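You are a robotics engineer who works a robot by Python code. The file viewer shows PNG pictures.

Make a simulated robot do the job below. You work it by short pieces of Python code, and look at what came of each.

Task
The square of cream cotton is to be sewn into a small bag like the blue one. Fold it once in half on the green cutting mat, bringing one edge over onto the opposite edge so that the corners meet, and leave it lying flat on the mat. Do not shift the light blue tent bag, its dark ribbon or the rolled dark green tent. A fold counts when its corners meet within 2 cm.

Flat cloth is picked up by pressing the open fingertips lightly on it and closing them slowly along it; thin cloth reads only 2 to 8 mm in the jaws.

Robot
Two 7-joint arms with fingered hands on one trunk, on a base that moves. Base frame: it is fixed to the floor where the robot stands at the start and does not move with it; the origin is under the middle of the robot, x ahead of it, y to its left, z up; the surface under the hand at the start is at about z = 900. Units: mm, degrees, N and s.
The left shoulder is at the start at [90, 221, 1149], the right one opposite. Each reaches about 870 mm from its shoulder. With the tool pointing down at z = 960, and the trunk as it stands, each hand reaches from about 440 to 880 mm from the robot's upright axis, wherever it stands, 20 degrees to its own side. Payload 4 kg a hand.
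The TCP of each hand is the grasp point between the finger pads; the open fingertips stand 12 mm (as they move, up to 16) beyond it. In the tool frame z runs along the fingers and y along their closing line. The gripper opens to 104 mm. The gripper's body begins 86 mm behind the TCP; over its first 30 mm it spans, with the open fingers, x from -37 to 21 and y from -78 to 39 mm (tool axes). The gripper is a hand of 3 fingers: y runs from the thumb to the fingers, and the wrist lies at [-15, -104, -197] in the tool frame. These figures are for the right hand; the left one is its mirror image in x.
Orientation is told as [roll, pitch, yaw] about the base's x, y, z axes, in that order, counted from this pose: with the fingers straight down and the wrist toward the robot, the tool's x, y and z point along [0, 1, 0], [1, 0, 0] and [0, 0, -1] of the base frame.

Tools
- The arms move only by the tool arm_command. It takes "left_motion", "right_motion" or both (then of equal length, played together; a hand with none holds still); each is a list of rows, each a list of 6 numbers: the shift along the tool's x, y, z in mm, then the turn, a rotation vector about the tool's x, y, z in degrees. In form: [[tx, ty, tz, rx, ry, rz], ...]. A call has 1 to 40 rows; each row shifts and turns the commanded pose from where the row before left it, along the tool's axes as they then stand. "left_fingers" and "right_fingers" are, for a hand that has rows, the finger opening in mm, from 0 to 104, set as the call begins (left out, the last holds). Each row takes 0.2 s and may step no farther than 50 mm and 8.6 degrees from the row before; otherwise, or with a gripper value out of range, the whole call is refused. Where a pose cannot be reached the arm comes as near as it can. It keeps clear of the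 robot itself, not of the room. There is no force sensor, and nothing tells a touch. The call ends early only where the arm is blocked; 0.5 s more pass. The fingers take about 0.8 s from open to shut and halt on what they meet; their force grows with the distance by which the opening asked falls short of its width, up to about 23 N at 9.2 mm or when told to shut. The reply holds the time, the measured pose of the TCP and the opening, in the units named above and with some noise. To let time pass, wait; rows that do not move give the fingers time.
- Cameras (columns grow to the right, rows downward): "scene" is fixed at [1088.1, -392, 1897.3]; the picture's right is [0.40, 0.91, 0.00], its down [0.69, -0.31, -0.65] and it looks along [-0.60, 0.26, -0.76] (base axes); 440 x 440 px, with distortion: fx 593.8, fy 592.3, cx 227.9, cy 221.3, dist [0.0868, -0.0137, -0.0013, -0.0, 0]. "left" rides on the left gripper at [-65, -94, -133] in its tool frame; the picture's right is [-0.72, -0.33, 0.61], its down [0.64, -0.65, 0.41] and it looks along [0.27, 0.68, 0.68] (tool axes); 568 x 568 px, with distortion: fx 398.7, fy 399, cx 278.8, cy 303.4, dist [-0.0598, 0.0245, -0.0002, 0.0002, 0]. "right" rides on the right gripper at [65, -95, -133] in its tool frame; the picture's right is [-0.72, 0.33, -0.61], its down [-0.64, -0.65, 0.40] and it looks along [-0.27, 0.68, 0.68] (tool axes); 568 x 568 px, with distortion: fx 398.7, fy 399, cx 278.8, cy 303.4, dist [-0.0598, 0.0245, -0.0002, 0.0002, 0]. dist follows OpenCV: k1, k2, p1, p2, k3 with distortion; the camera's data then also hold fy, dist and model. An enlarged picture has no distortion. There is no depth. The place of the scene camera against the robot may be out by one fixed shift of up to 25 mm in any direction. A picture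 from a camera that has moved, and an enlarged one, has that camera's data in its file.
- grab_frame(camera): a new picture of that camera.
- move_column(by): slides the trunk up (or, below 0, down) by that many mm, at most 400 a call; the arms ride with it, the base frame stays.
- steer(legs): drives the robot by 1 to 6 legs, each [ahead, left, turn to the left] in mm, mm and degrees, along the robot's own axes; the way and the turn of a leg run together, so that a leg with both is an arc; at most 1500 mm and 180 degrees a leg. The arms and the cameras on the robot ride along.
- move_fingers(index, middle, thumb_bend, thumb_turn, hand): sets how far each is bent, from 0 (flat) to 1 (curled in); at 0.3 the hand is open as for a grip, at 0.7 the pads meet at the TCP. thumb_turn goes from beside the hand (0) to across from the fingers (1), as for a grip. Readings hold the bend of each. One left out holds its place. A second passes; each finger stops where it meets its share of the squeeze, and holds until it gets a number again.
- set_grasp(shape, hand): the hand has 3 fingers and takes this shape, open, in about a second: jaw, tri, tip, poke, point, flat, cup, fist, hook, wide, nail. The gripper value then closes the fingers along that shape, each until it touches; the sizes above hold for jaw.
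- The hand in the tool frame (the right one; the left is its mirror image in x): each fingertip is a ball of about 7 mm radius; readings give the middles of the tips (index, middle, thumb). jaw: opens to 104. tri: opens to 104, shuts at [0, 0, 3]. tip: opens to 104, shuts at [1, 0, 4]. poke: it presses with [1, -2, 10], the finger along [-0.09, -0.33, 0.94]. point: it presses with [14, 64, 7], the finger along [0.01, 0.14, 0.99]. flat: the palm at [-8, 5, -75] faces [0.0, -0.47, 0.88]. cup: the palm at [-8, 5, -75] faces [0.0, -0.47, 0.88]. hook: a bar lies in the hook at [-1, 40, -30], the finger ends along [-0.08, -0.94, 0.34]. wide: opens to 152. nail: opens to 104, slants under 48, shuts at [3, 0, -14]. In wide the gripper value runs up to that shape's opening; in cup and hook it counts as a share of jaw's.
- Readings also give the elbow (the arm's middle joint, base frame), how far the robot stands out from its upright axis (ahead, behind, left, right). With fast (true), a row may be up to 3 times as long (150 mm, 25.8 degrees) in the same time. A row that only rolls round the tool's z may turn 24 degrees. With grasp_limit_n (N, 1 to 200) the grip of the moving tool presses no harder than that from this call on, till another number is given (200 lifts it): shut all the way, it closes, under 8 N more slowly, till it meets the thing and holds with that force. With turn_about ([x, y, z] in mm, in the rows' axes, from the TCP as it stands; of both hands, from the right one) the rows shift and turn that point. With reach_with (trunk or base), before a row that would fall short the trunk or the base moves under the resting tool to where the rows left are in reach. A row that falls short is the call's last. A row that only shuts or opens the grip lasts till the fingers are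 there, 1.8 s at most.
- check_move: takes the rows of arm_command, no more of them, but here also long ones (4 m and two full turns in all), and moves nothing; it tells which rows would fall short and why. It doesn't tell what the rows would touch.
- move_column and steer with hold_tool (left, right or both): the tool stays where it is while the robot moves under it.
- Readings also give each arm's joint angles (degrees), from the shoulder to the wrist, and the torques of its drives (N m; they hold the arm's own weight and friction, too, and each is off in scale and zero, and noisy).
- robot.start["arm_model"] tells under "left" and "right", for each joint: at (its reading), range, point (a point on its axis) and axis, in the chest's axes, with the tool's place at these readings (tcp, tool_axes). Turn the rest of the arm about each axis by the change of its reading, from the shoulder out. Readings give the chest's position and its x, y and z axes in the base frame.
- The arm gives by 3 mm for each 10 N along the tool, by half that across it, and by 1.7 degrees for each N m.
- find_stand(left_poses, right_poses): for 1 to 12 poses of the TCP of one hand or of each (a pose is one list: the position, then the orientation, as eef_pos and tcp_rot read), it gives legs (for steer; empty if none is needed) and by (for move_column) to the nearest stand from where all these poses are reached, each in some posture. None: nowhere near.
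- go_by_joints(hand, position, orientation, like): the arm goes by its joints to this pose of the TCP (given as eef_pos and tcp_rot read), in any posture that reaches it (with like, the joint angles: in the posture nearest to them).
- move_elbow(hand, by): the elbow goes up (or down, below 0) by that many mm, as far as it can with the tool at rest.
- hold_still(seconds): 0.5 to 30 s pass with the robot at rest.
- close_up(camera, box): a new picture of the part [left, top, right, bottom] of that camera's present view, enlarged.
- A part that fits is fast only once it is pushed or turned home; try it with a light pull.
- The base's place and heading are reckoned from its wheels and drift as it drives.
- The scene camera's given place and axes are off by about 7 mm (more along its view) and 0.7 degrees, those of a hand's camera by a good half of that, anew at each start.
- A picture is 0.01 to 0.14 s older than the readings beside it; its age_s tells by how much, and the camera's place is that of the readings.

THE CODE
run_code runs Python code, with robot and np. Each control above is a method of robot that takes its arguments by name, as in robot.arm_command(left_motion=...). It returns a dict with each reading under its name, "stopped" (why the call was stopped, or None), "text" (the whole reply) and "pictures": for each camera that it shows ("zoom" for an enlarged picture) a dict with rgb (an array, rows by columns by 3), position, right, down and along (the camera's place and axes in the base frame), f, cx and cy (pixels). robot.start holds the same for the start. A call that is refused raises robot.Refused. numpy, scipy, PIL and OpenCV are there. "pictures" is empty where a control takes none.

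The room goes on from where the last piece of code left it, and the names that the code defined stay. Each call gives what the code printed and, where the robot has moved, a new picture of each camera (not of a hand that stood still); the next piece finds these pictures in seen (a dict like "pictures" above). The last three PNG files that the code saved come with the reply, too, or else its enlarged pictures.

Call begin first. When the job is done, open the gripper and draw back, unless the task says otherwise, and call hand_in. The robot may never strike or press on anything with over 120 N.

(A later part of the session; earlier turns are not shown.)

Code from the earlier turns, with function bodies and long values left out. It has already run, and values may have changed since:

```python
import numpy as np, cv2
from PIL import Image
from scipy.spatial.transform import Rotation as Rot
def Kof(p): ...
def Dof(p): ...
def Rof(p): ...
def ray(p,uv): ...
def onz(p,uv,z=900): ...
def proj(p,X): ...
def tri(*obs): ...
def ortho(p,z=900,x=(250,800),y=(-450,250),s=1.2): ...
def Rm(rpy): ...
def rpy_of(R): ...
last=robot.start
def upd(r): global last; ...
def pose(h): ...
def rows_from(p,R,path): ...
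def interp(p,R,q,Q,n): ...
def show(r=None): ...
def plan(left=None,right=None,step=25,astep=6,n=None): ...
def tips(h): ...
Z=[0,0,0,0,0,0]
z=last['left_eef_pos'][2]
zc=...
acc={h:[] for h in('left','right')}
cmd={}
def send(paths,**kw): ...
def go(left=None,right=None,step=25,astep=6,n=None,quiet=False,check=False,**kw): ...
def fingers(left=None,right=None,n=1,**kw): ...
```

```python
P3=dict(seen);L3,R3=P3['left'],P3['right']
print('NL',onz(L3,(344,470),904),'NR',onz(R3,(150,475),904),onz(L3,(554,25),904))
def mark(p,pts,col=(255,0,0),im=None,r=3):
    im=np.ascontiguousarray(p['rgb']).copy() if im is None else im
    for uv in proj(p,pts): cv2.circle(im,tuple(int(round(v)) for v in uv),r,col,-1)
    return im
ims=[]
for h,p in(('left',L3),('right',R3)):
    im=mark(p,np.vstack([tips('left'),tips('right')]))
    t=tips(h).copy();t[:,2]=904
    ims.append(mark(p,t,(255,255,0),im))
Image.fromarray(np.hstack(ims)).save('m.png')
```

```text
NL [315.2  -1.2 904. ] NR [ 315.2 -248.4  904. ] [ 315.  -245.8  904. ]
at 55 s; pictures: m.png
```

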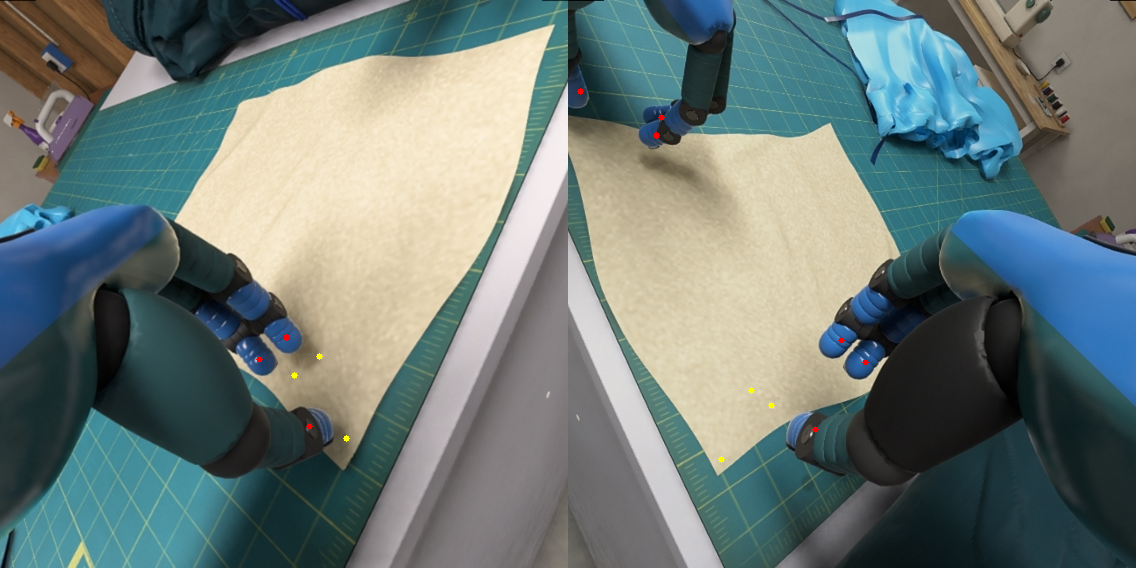

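```python
AM=robot.start['arm_model']
def fk(h,r=None):
    r=r or last;m=AM[h];q=np.radians(np.array(r[h+'_joint angles'])-np.array(m['at']))
    R=np.eye(3);t=np.zeros(3);ax=[];pt=[]
    for i in range(7):
        a=np.array(m['axis'][i]);p=np.array(m['point'][i])
        ax.append(R@a);pt.append(R@p+t)
        Ri=Rot.from_rotvec(a/np.linalg.norm(a)*q[i]).as_matrix()
        t=R@(p-Ri@p)+t;R=R@Ri
    return np.array(ax),np.array(pt),R@np.array(m['tcp'])+t
def jac(h,r=None):
    ax,pt,tcp=fk(h,r);return np.cross(ax,(tcp+np.array([0,0,-10]))-pt)/1000
SIG=np.array([.25,.4,.2,.3,.03,.03,.03])
def tq(h,n=3):
    v=[]
    for i in range(n): v.append(upd(robot.hold_still(seconds=0.5))[h+'_joint torques'])
    return np.mean(v,0)
def force(h,t0,t=None):
    t=np.array(last[h+'_joint torques']) if t is None else t
    J=jac(h);return np.linalg.lstsq(J/SIG[:,None],-(t-t0)/SIG,rcond=None)[0]
go(left=[340,-24,921,0,0,-30],right=[335,-222,975,0,0,45],step=10,quiet=True)
t0=tq('left')
for z in (918,916,914.5,913,912,911,910):
    go(left=[340,-24,z],n=2,quiet=True)
    F=force('left',t0);print(z,last['left_eef_pos'],last['left_gripper_width'],F)
    if F[2]>3.5:break
```

```text
918 [341.6, -23.5, 919.7] 29.6 [-0.6  1.1  0.8]
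916 [341.3, -23.9, 917.5] 29.6 [-1.1  1.6  2.1]
914.5 [341.5, -24.5, 916.8] 29.6 [-0.9  1.   1.3]
913 [340.8, -24.1, 914.9] 29.6 [-0.7  0.2  0.9]
912 [341.3, -23.5, 914.6] 29.6 [ 0.1 -0.3  1. ]
911 [341.5, -23.7, 914.4] 30.2 [0.  0.4 3.1]
910 [341.8, -23.6, 914.4] 31.5 [-0.5  0.3  4.9]
at 63 s; pictures: scene, right, left
```

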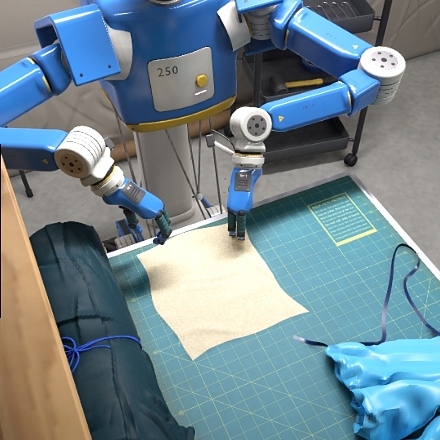

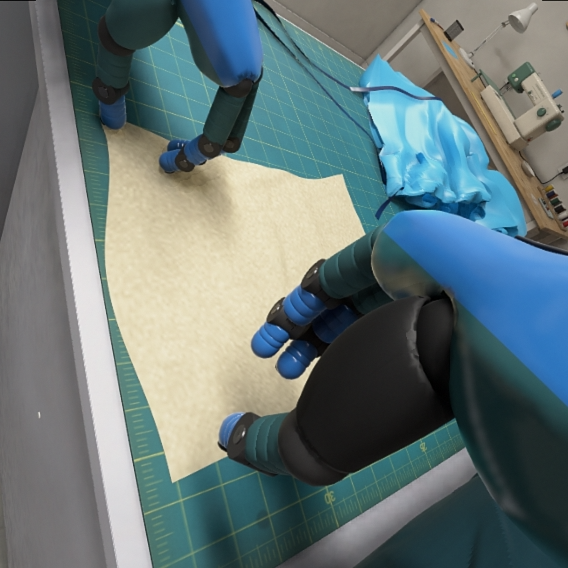

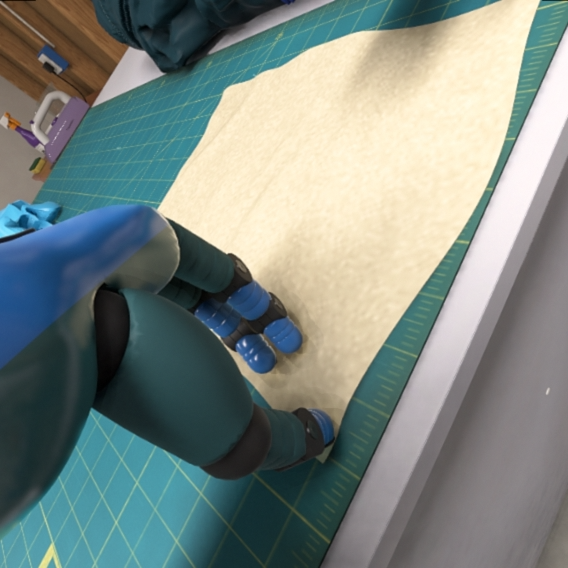

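```python
def zoom(cam,X,half=60):
    p=robot.grab_frame(camera=cam)['pictures'][cam]
    uv=proj(p,X)[0];W=p['rgb'].shape[1]
    u=int(np.clip(uv[0],half,W-half));v=int(np.clip(uv[1],half,W-half))
    return robot.close_up(camera=cam,box=[u-half,v-half,u+half,v+half])['pictures']['zoom']
def sheet(ims,name,cols=3,size=440):
    ims=[cv2.resize(np.ascontiguousarray(i['rgb'] if isinstance(i,dict) else i),(size,size),interpolation=cv2.INTER_AREA) for i in ims]
    while len(ims)%cols: ims.append(np.zeros_like(ims[0]))
    Image.fromarray(np.vstack([np.hstack(ims[i:i+cols]) for i in range(0,len(ims),cols)])).save(name)
A=[];B=[]
for w in (26,22,18,14,10,6,0):
    r=fingers(left=w,n=2)
    print(w,r['left_gripper_width'],r['left_eef_pos'],r['left_fingertips'],force('left',t0))
    if w in(18,10,0):
        A.append(zoom('left',[340,-24,910],90));B.append(zoom('right',[340,-24,910],70))
sheet(A+B,'s.png')
```

```text
26 19.5 [342.1, -24.7, 912.9] [[-5.3, 13.0, 2.7], [11.5, 15.7, 3.2], [-0.2, -11.3, 1.3]] [ 0.5 -0.1  4.4]
22 21.4 [341.0, -24.9, 914.5] [[-5.6, 17.0, 3.9], [11.4, 18.3, 4.3], [0.2, -18.2, 3.5]] [0.6 0.1 6. ]
18 16.4 [342.1, -24.1, 912.9] [[-5.8, 8.6, 2.4], [10.8, 13.8, 2.4], [-0.2, -8.4, 1.1]] [ 0.2 -0.1  3.3]
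14 11.9 [341.7, -24.1, 913.2] [[-5.1, 11.0, 3.3], [10.5, 12.8, 2.8], [0.1, -10.3, 1.9]] [-0.9  0.5  5.6]
10 7.6 [340.3, -24.2, 913.8] [[-6.3, 8.8, 3.1], [11.2, 11.2, 3.4], [-0.4, -9.5, 2.5]] [-1.4  0.5  5.5]
6 7.6 [341.3, -24.3, 913.3] [[-5.4, 5.9, 2.4], [11.0, 8.6, 4.0], [0.7, -6.8, 1.1]] [-0.2  0.5  4.5]
0 2.0 [341.7, -24.0, 913.3] [[-8.9, 5.2, 2.8], [11.1, 4.4, 1.9], [-0.7, -4.2, 0.6]] [0.5 0.7 4.4]
at 71 s; pictures: scene, left, s.png
```

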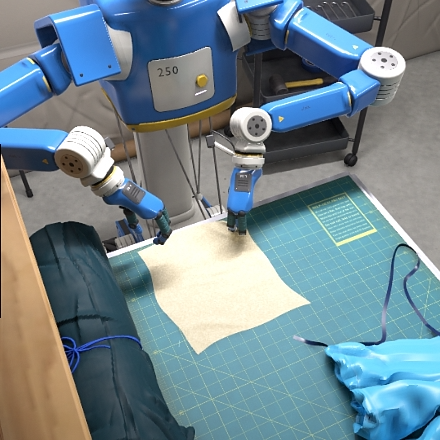

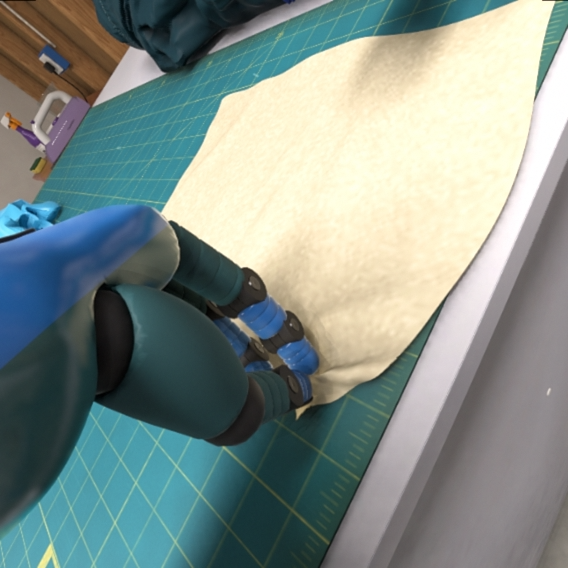

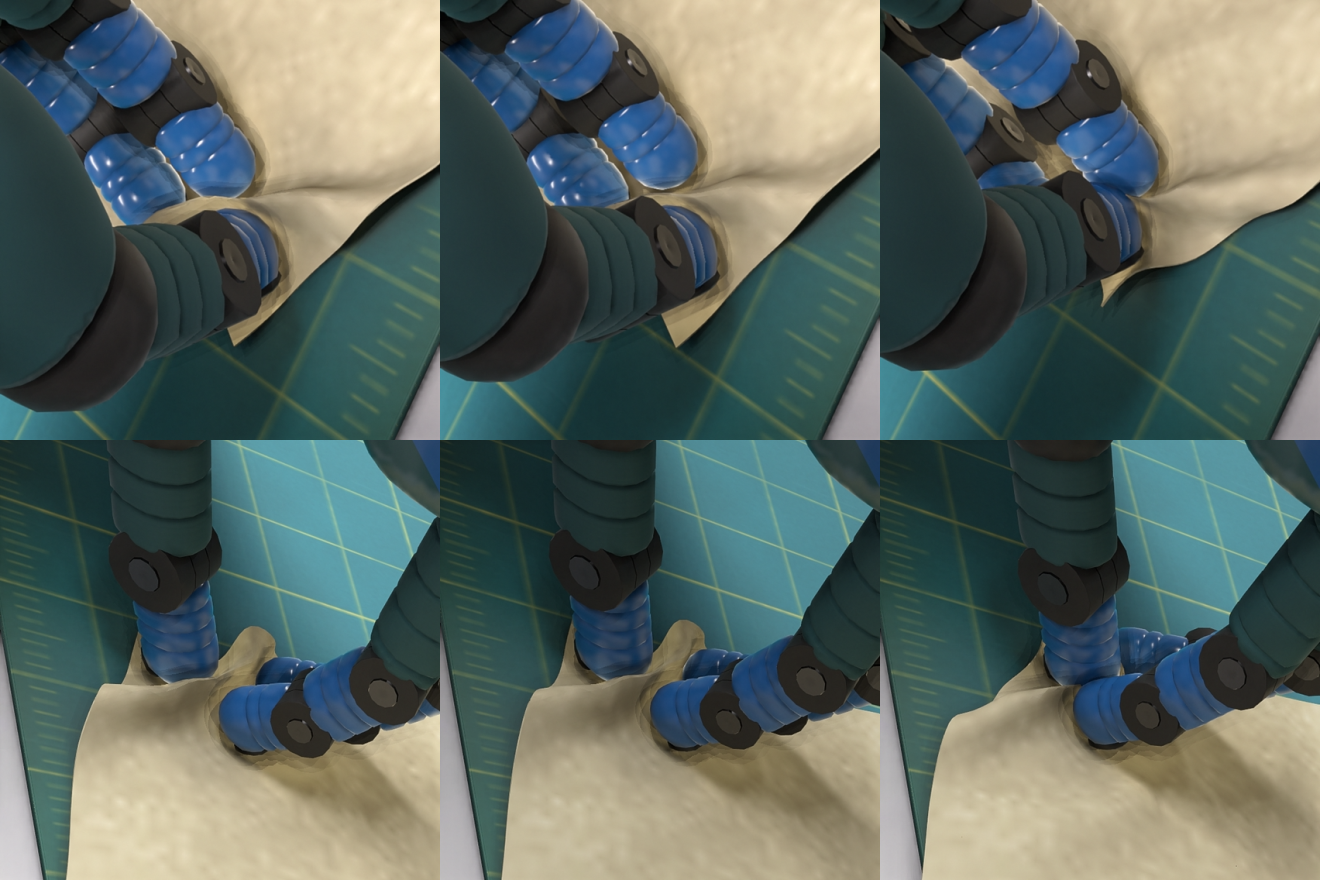

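```python
go(left=[340,-24,935],step=4)
print(last['left_fingertips'])
sheet([zoom('left',[340,-24,925],90),zoom('right',[340,-24,925],70),zoom('scene',[340,-24,925],45)],'s.png')
```

```text
t 72.8 stopped None
left [341.0, -22.8, 937.2] [0.3, -0.2, -30.0] w 0.8 elbow [228.7, 363.0, 1128.7] q [74.3, 45.9, -68.7, 123.4, 51.7, -74.5, 65.3]
right [333.2, -219.6, 976.5] [0.0, 0.2, 45.0] w 29.0 elbow [46.2, -528.4, 1118.1] q [33.2, 80.2, -22.7, 126.6, 86.8, -63.9, 6.2]
[[-9.7, 4.4, 2.7], [11.1, 4.4, 1.9], [-0.7, -4.1, 1.3]]
at 73 s; pictures: scene, left, s.png
```

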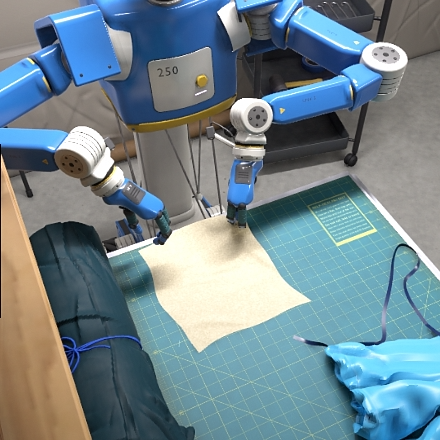

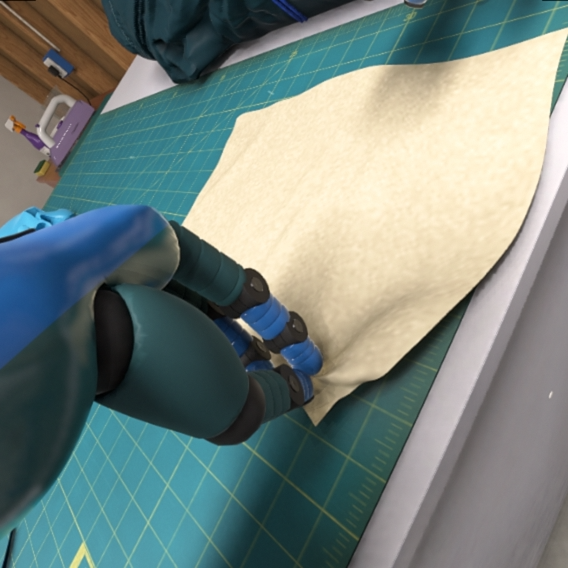

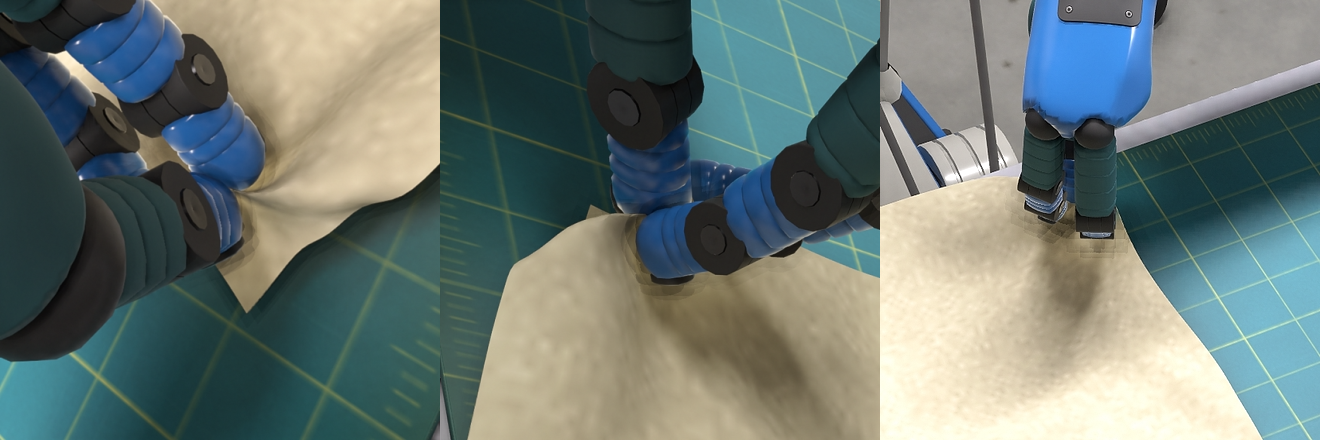

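```python
go(left=[340,-24,920],step=5,quiet=True)
p=robot.grab_frame(camera='right')['pictures']['right']
go(right=[333,-224,945,0,0,30],step=10)
p=robot.grab_frame(camera='right')['pictures']['right']
t=tips('right').copy();print(t);t[:,2]=904
Image.fromarray(np.hstack([mark(p,t,(255,0,0)),cv2.resize(ortho(p,904,x=(270,420),y=(-310,-160),s=3),(568,568))])).save('m.png')
```

```text
t 75.2 stopped None
left [340.2, -24.5, 920.8] [0.3, -0.1, -30.0] w 0.8 elbow [233.4, 361.6, 1120.8] q [73.0, 45.2, -69.8, 123.1, 49.4, -74.0, 65.8]
right [333.8, -221.6, 947.8] [0.0, 0.3, 30.0] w 29.0 elbow [38.8, -526.0, 1109.5] q [30.2, 80.0, -25.3, 131.5, 71.3, -63.5, 27.4]
[[ 350.  -205.2  944.2]
 [ 358.3 -219.9  943.6]
 [ 314.  -233.   945.3]]
at 75 s; pictures: scene, right, left, m.png
```

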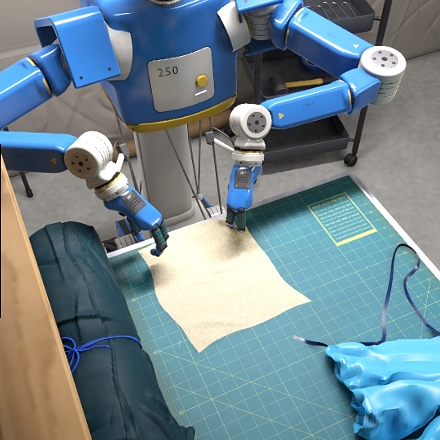

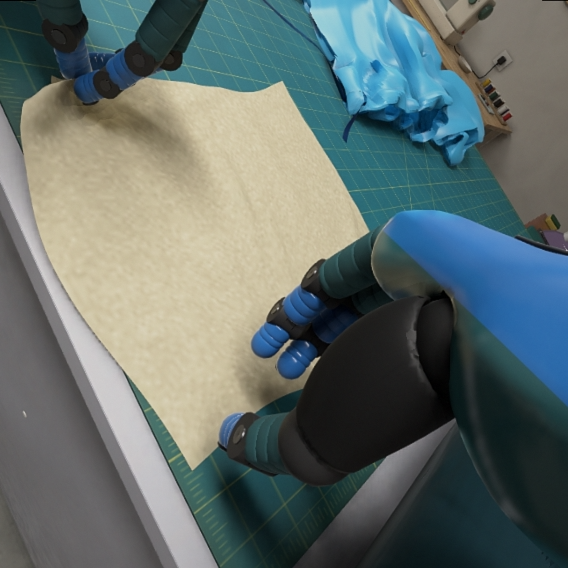

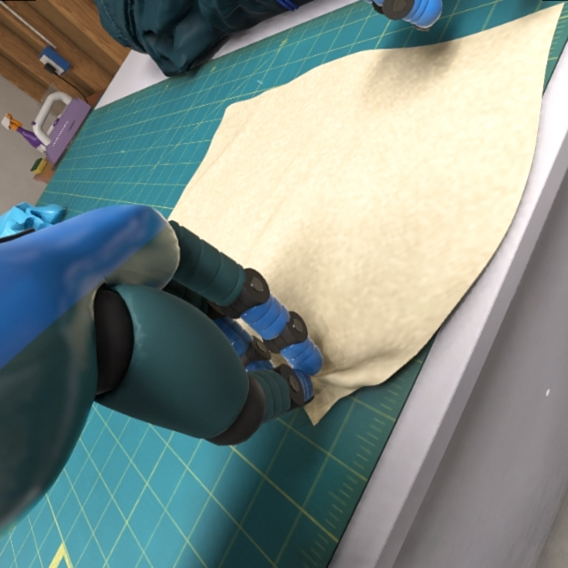

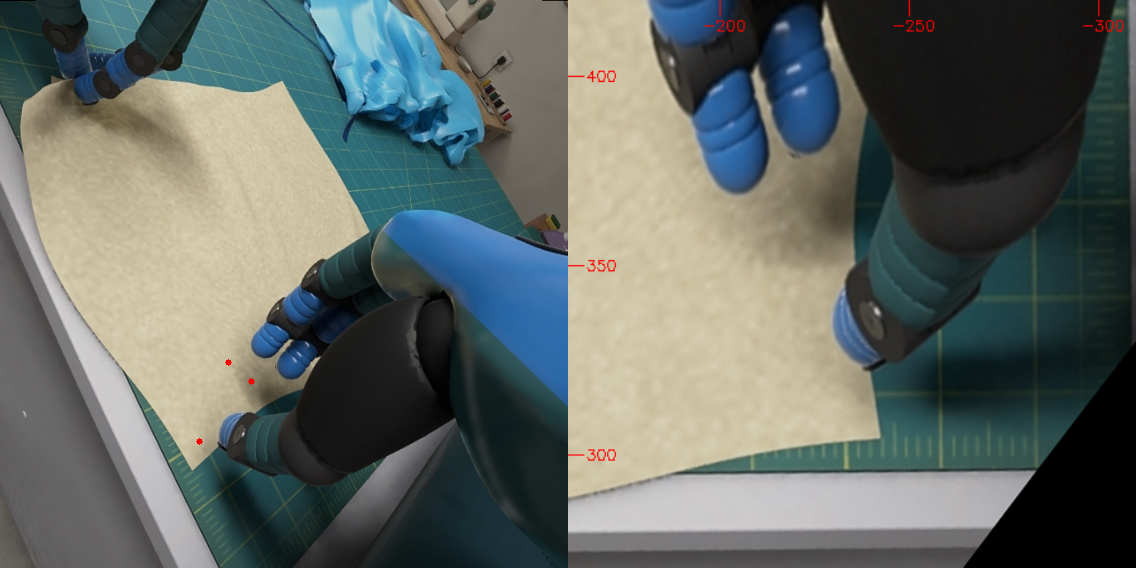

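```python
go(right=[331,-223,922],step=8,quiet=True)
t0r=tq('right')
for z in (918,915,913,912,911,910,909,908):
    go(right=[331,-223,z],n=2,quiet=True)
    F=force('right',t0r);print(z,last['right_eef_pos'],last['right_gripper_width'],F)
    if F[2]>4 and z<913:break
A=[zoom('right',[331,-223,910],90)];B=[zoom('left',[331,-223,910],70)]
for w in (26,22,18,14,10,6,0):
    r=fingers(right=w,n=2)
    print(w,r['right_gripper_width'],r['right_eef_pos'],r['right_fingertips'],force('right',t0r))
    if w in(14,0):
        A.append(zoom('right',[331,-223,910],90));B.append(zoom('left',[331,-223,910],70))
sheet(A+B,'s.png')
```

```text
918 [329.7, -220.3, 919.1] 29.0 [ 0.6  0.9 -1. ]
915 [329.2, -220.9, 916.7] 29.0 [ 0.6  0.1 -1.2]
913 [328.7, -221.1, 914.3] 29.1 [-0.4  0.2  1.6]
912 [328.8, -221.1, 914.1] 29.1 [-0.8  0.5  4. ]
911 [328.8, -221.0, 914.0] 29.4 [0.5 0.3 5.4]
26 22.1 [329.0, -220.0, 913.1] [[5.8, 15.0, 2.9], [-11.3, 18.1, 3.0], [0.1, -16.1, 1.8]] [1.7 0.4 2.9]
22 20.9 [329.7, -220.7, 914.1] [[6.6, 17.1, 3.9], [-11.0, 17.4, 4.9], [-0.4, -17.3, 2.8]] [ 0.3 -0.4  4.9]
18 15.6 [328.7, -222.0, 913.9] [[6.6, 11.3, 3.7], [-11.0, 14.2, 2.1], [-0.7, -9.6, 1.1]] [1.  0.5 1.9]
14 11.2 [328.2, -221.5, 913.4] [[5.7, 11.5, 3.7], [-11.1, 14.1, 4.0], [-0.1, -12.6, 3.0]] [-0.1 -0.3  5.5]
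10 8.7 [328.5, -221.3, 913.1] [[5.9, 8.9, 3.0], [-10.9, 12.0, 4.1], [0.4, -9.0, 2.3]] [0.4 0.  4.9]
6 8.4 [329.1, -221.8, 913.2] [[5.7, 7.2, 2.9], [-11.3, 8.4, 2.6], [0.8, -6.2, 1.4]] [0.5 0.2 3.4]
0 3.9 [329.0, -219.7, 912.5] [[5.8, 5.1, 3.0], [-11.2, 7.0, 2.1], [-3.5, -1.7, 0.0]] [0.3 2.  1.9]
at 89 s; pictures: scene, right, s.png
```

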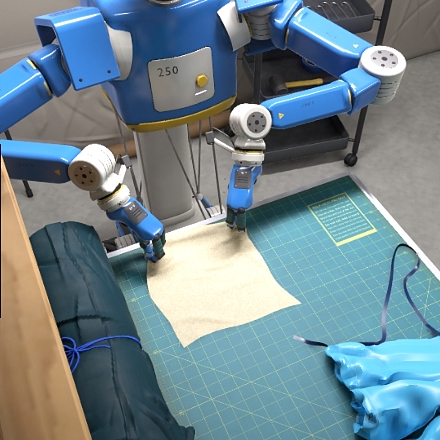

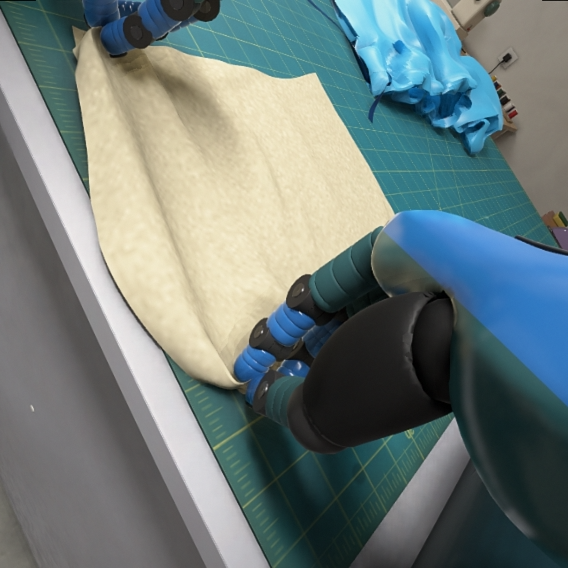

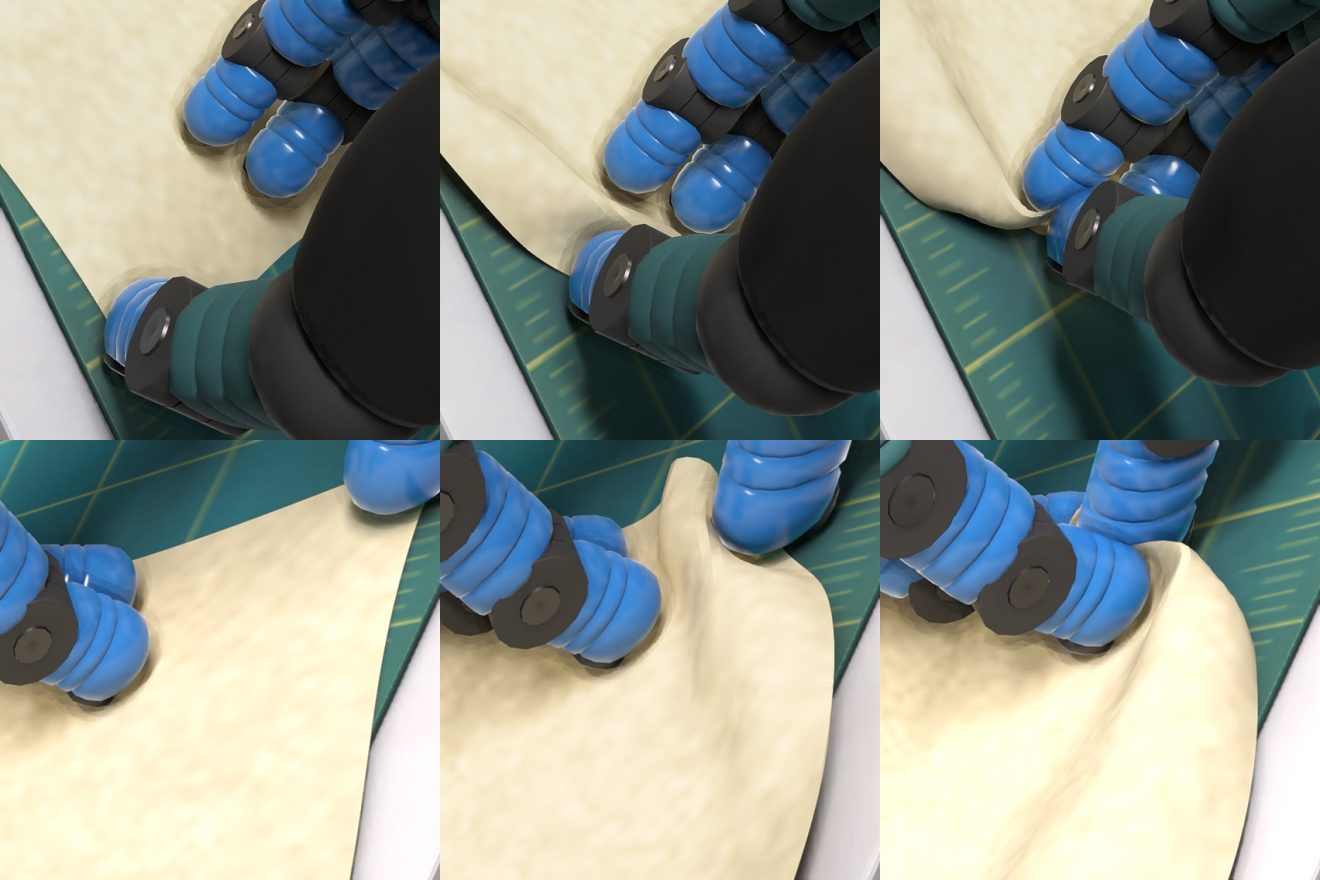

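```python
go(left=[342,-24,930],right=[335,-223,930],step=4,quiet=True)
go(left=[352,-25,958,0,0,-25],right=[348,-224,958,0,0,25],step=5)
def look(name='s.png'):
    z=robot.close_up(camera='scene',box=[115,170,345,400])['pictures']['zoom']
    return z
zs=look()
Image.fromarray(ortho(zs,904,x=(250,680),y=(-330,100),s=1.5)).save('o.png')
sheet([zs,zoom('left',last['left_eef_pos'],110),zoom('right',last['right_eef_pos'],110)],'s.png')
```

```text
t 92.3 stopped None
left [351.4, -23.1, 959.7] [0.0, 0.2, -25.0] w 0.8 elbow [236.6, 355.9, 1138.7] q [76.6, 44.8, -66.3, 121.5, 54.3, -79.0, 68.3]
right [346.6, -221.9, 959.1] [0.2, 0.1, 25.1] w 0.5 elbow [50.6, -519.9, 1107.4] q [33.6, 78.1, -26.0, 130.2, 69.3, -67.5, 32.5]
at 93 s; pictures: scene, right, left, o.png, s.png
```

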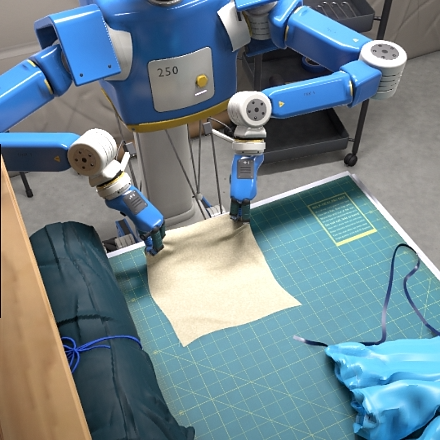

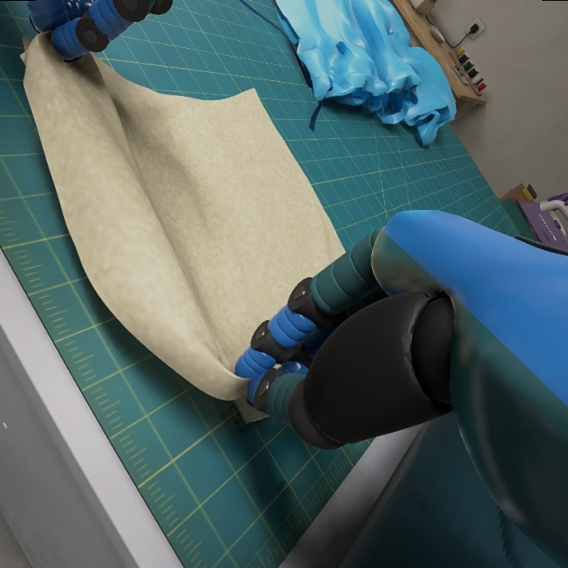

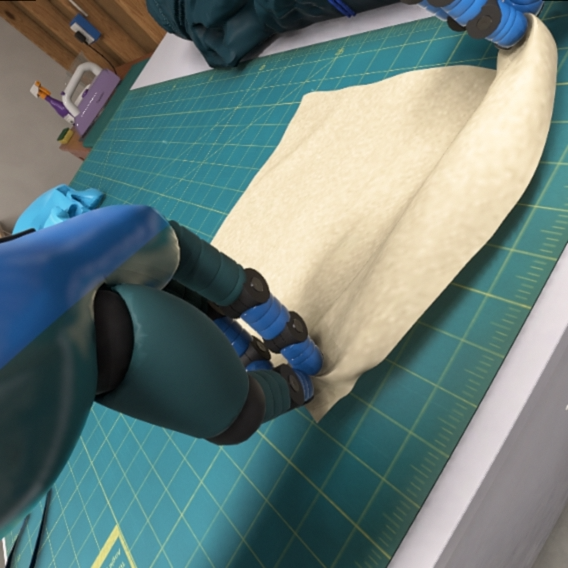

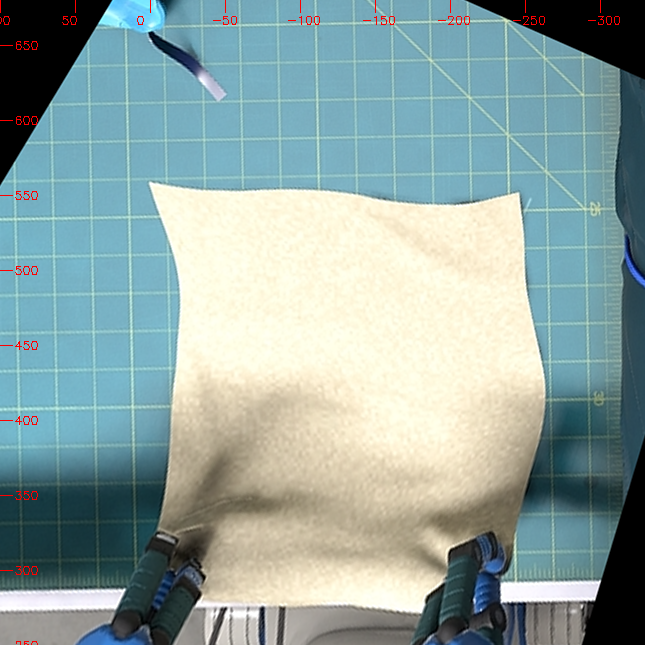

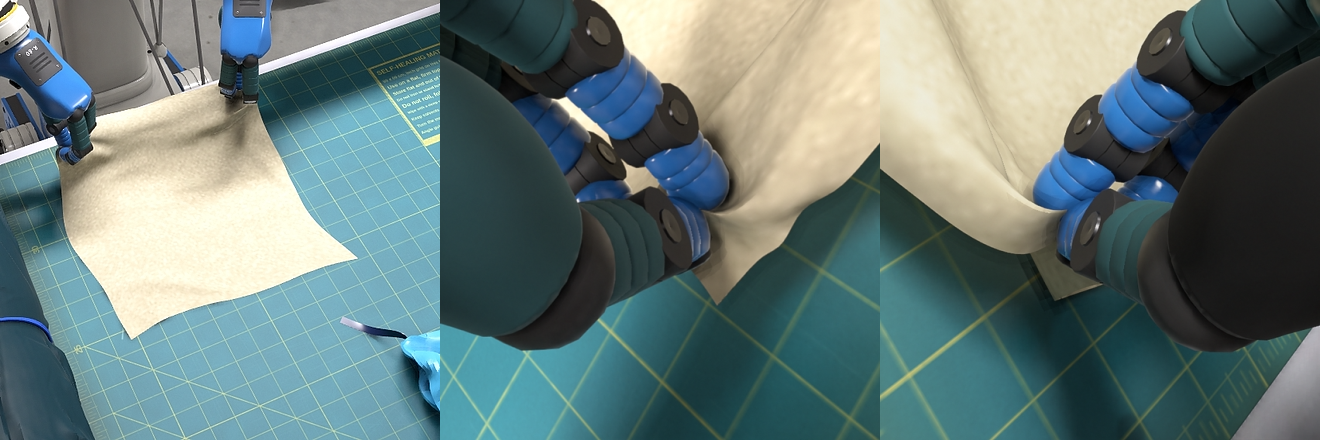

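```python
def via(wl,wr,step=10,astep=3,check=False,**kw):
    paths={'left':[],'right':[]};cur=dict(cmd)
    for a,b in zip(wl,wr):
        N=1;d={}
        for h,v in(('left',a),('right',b)):
            p,R=cur[h];q=np.array(v[:3],float);Q=Rm(v[3:6]) if len(v)>3 else R
            N=max(N,int(np.ceil(np.linalg.norm(q-p)/step)),int(np.ceil(np.degrees(Rot.from_matrix(R.T@Q).magnitude())/astep)));d[h]=(p,R,q,Q);cur[h]=(q,Q)
        for h in d: paths[h]+=interp(*d[h],N)
    if check:
        print(robot.check_move(**{h+'_motion':rows_from(*cmd[h],pth) for h,pth in paths.items()})['text']);return
    r=send(paths,**kw);show(r);return r
WL=[[385,-23,995,0,10,-15],[430,-21,1012,0,20,-8],[480,-19,990,0,30,0],[533,-17,935,0,35,0]]
WR=[[380,-223,995,0,10,15],[425,-221,1012,0,20,8],[475,-219,990,0,30,0],[527,-217,935,0,35,0]]
via(WL,WR,step=30,astep=8,check=True)
```

```text
left hand would fall short: row 9 (row 9: the arm is stretched; short by 8.0 mm and 1.0 degrees; no clear posture reaches the last pose from here; it does with the base 100.0 mm ahead and 0.0 to the left; it does with the tool turned by [0.0, -15.0, 0.0] degrees about the base axes; with reach_with the robot looks for a place from which the rows are in reach)
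left fingertips at the last pose, as now bent (base frame): [[536.0, -26.0, 932.0], [537.0, -5.0, 932.0], [531.0, -17.0, 938.0]]
right fingertips at the last pose, as now bent (base frame): [[528.0, -208.0, 931.0], [530.0, -226.0, 928.0], [525.0, -217.0, 936.0]]
at 93 s; pictures: scene
```

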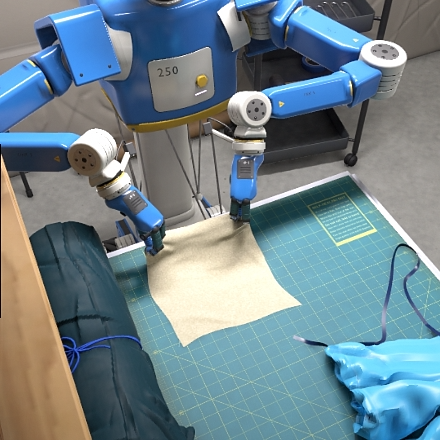

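```python
via(WL[:2],WR[:2],step=6,astep=2)
zs=look()
Image.fromarray(ortho(zs,904,x=(250,680),y=(-330,100),s=1.5)).save('o.png')
sheet([zs,zoom('left',last['left_eef_pos'],140),zoom('right',last['right_eef_pos'],140)],'s.png')
```

```text
t 97.3 stopped None
left [430.6, -20.6, 1013.2] [-0.2, 20.0, -8.0] w 0.7 elbow [262.4, 283.6, 1176.4] q [86.8, 34.0, -61.9, 86.3, 76.2, -92.2, 59.9]
right [422.1, -220.1, 1013.3] [-0.2, 20.3, 8.0] w 0.4 elbow [174.3, -444.4, 1126.3] q [62.7, 60.3, -38.7, 100.5, 75.3, -98.0, 38.5]
at 98 s; pictures: scene, right, left, o.png, s.png
```

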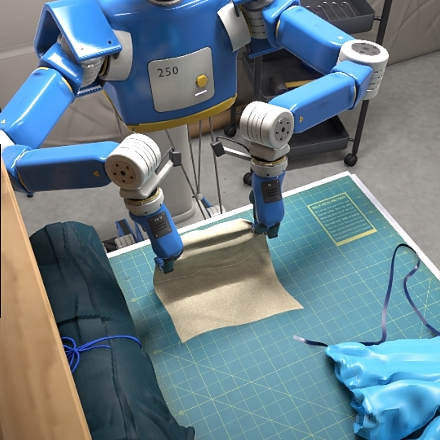

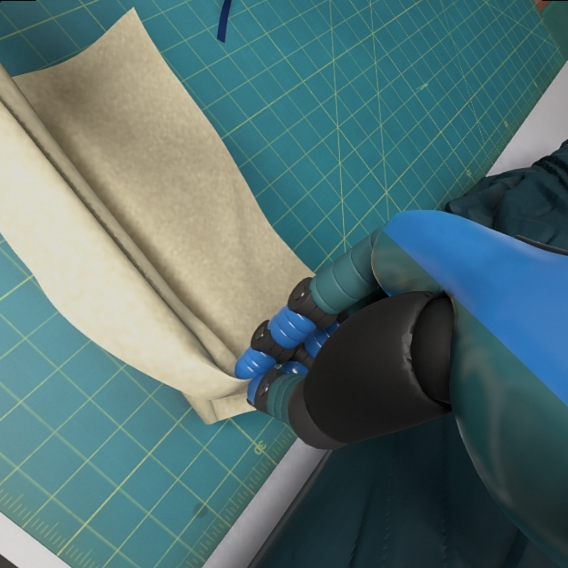

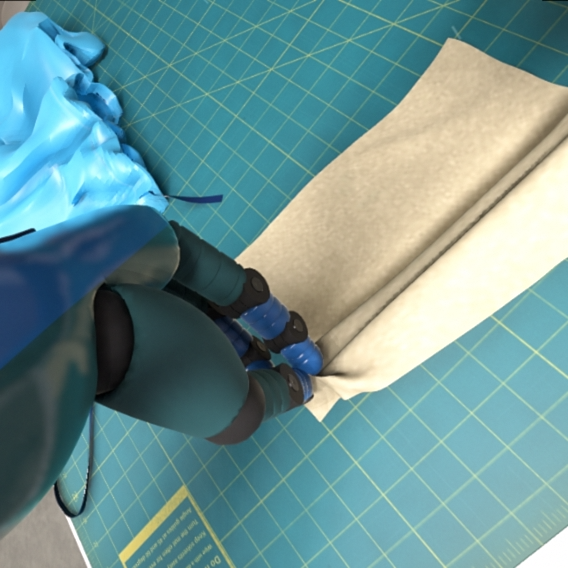

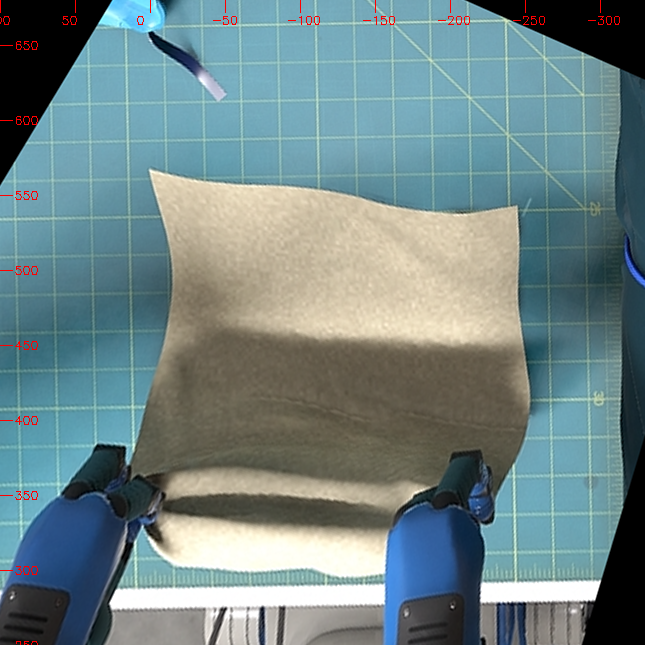

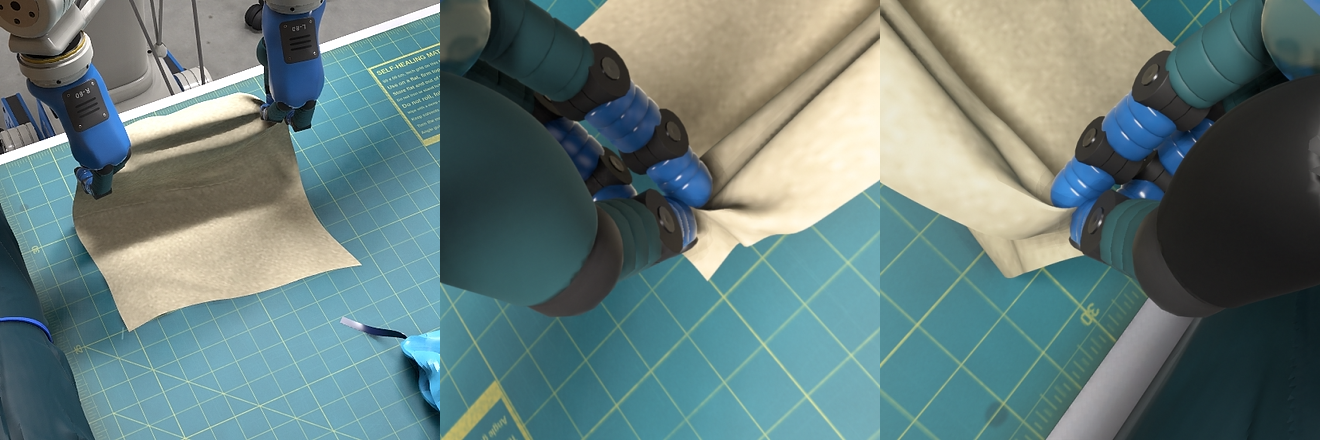

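```python
via([[432,-25,1010,0,20,-8],[470,-24,995,0,25,-5],[500,-23,972,0,25,-5]],
    [[425,-219,1008,0,20,8],[458,-218,992,0,25,5],[485,-217,970,0,25,5]],step=5,astep=2)
zs=look()
Image.fromarray(ortho(zs,904,x=(250,680),y=(-330,100),s=1.5)).save('o.png')
sheet([zs,zoom('left',last['left_eef_pos'],140),zoom('right',last['right_eef_pos'],140)],'s.png')
```

```text
t 105.2 stopped None
left [499.8, -22.8, 973.1] [-0.1, 25.0, -4.9] w 0.7 elbow [267.2, 228.7, 1160.6] q [87.2, 23.7, -63.7, 59.6, 76.0, -89.0, 46.9]
right [483.5, -214.6, 970.8] [0.0, 25.0, 5.3] w 0.4 elbow [211.4, -400.0, 1113.2] q [66.8, 50.3, -44.4, 80.4, 71.1, -96.1, 31.8]
at 106 s; pictures: scene, right, left, o.png, s.png
```

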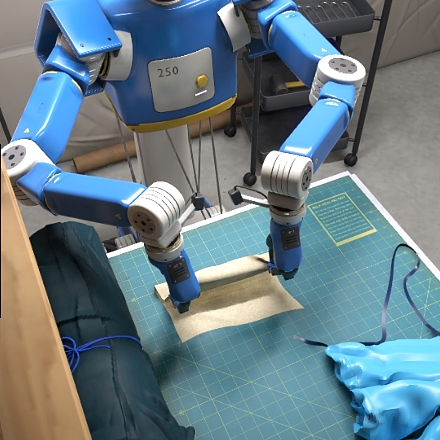

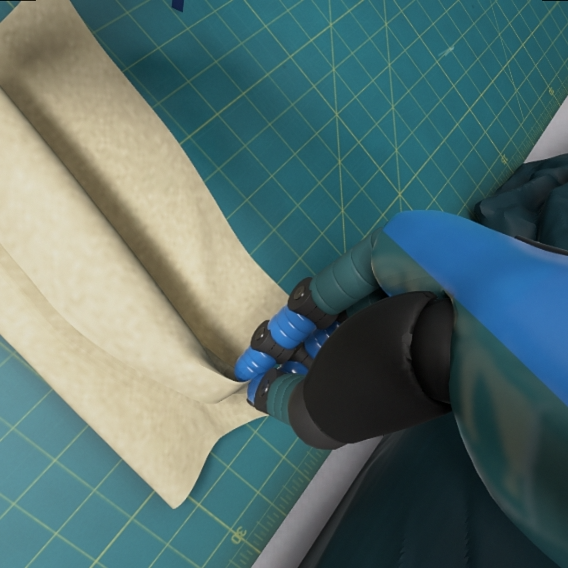

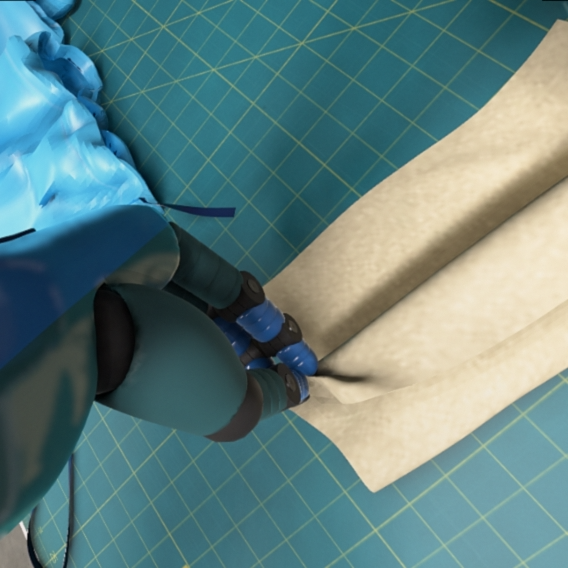

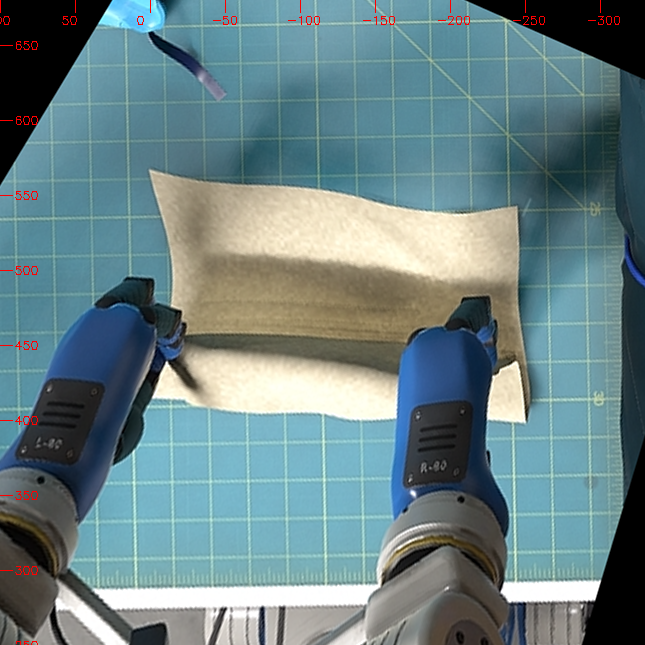

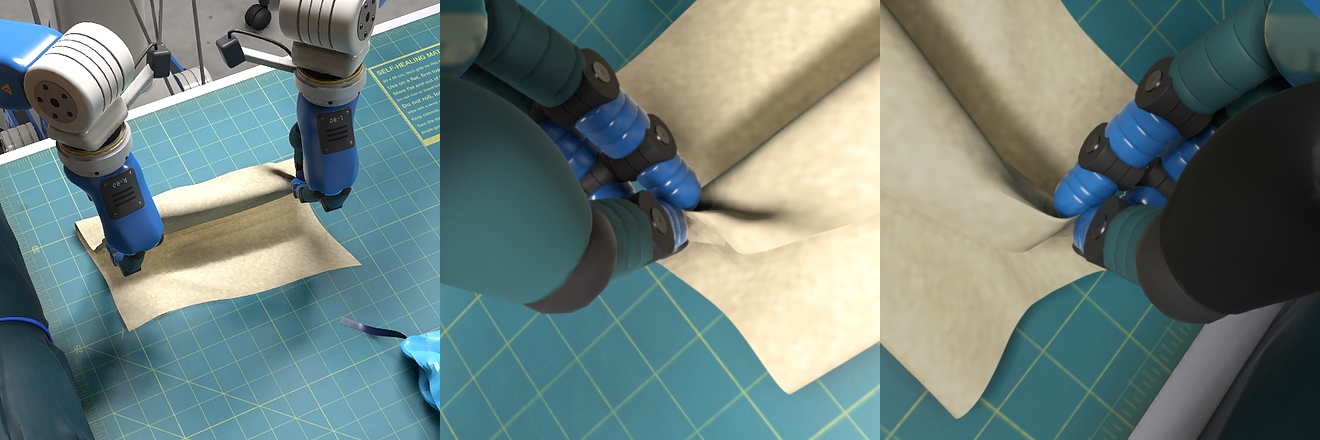

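```python
Lp,Rp=seen['left'],seen['right']
print('fold L',onz(Lp,(374,492),910),'fold R',onz(Rp,(176,508),910))
print('FR',onz(Lp,(559,19),904), 'scene FL/FR',onz(zs,(361,265),904),onz(zs,(129,331),904))
via([[525,-22,952,0,25,-5],[543,-22,932,0,25,-5]],[[503,-216,952,0,25,5],[516,-216,932,0,25,5]],step=10,check=True)
```

```text
fold L [437.1   4.7 910. ] fold R [ 413.4 -243.9  910. ]
FR [ 552.  -238.3  904. ] scene FL/FR [567.9   0.2 904. ] [ 542.9 -244.2  904. ]
every row is in reach
left fingertips at the last pose, as now bent (base frame): [[547.0, -29.0, 928.0], [549.0, -11.0, 929.0], [542.0, -19.0, 934.0]]
right fingertips at the last pose, as now bent (base frame): [[517.0, -207.0, 928.0], [521.0, -225.0, 925.0], [514.0, -216.0, 933.0]]
at 109 s; pictures: scene
```

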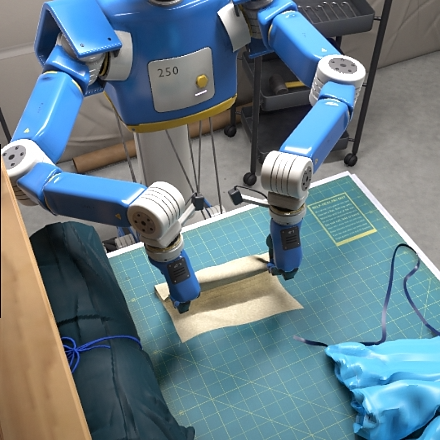

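```python
via([[522,-22,952,0,25,-5],[538,-22,932,0,25,-5]],[[502,-216,952,0,25,5],[514,-216,932,0,25,5]],step=4)
zs=look()
Image.fromarray(ortho(zs,904,x=(350,680),y=(-330,100),s=2)).save('o.png')
sheet([zs,zoom('left',last['left_eef_pos'],140),zoom('right',last['right_eef_pos'],140),zoom('scene',last['left_eef_pos'],45),zoom('scene',last['right_eef_pos'],45)],'s.png')
```

```text
t 116.3 stopped None
left [537.8, -20.5, 933.9] [-0.1, 25.0, -4.9] w 0.7 elbow [264.5, 187.8, 1145.7] q [86.9, 16.3, -64.4, 42.3, 74.3, -83.4, 37.2]
right [513.2, -214.7, 932.6] [0.1, 25.0, 5.2] w 0.4 elbow [222.8, -380.0, 1102.9] q [66.5, 45.8, -46.4, 71.6, 68.1, -91.4, 27.5]
at 116 s; pictures: scene, right, left, o.png, s.png
```

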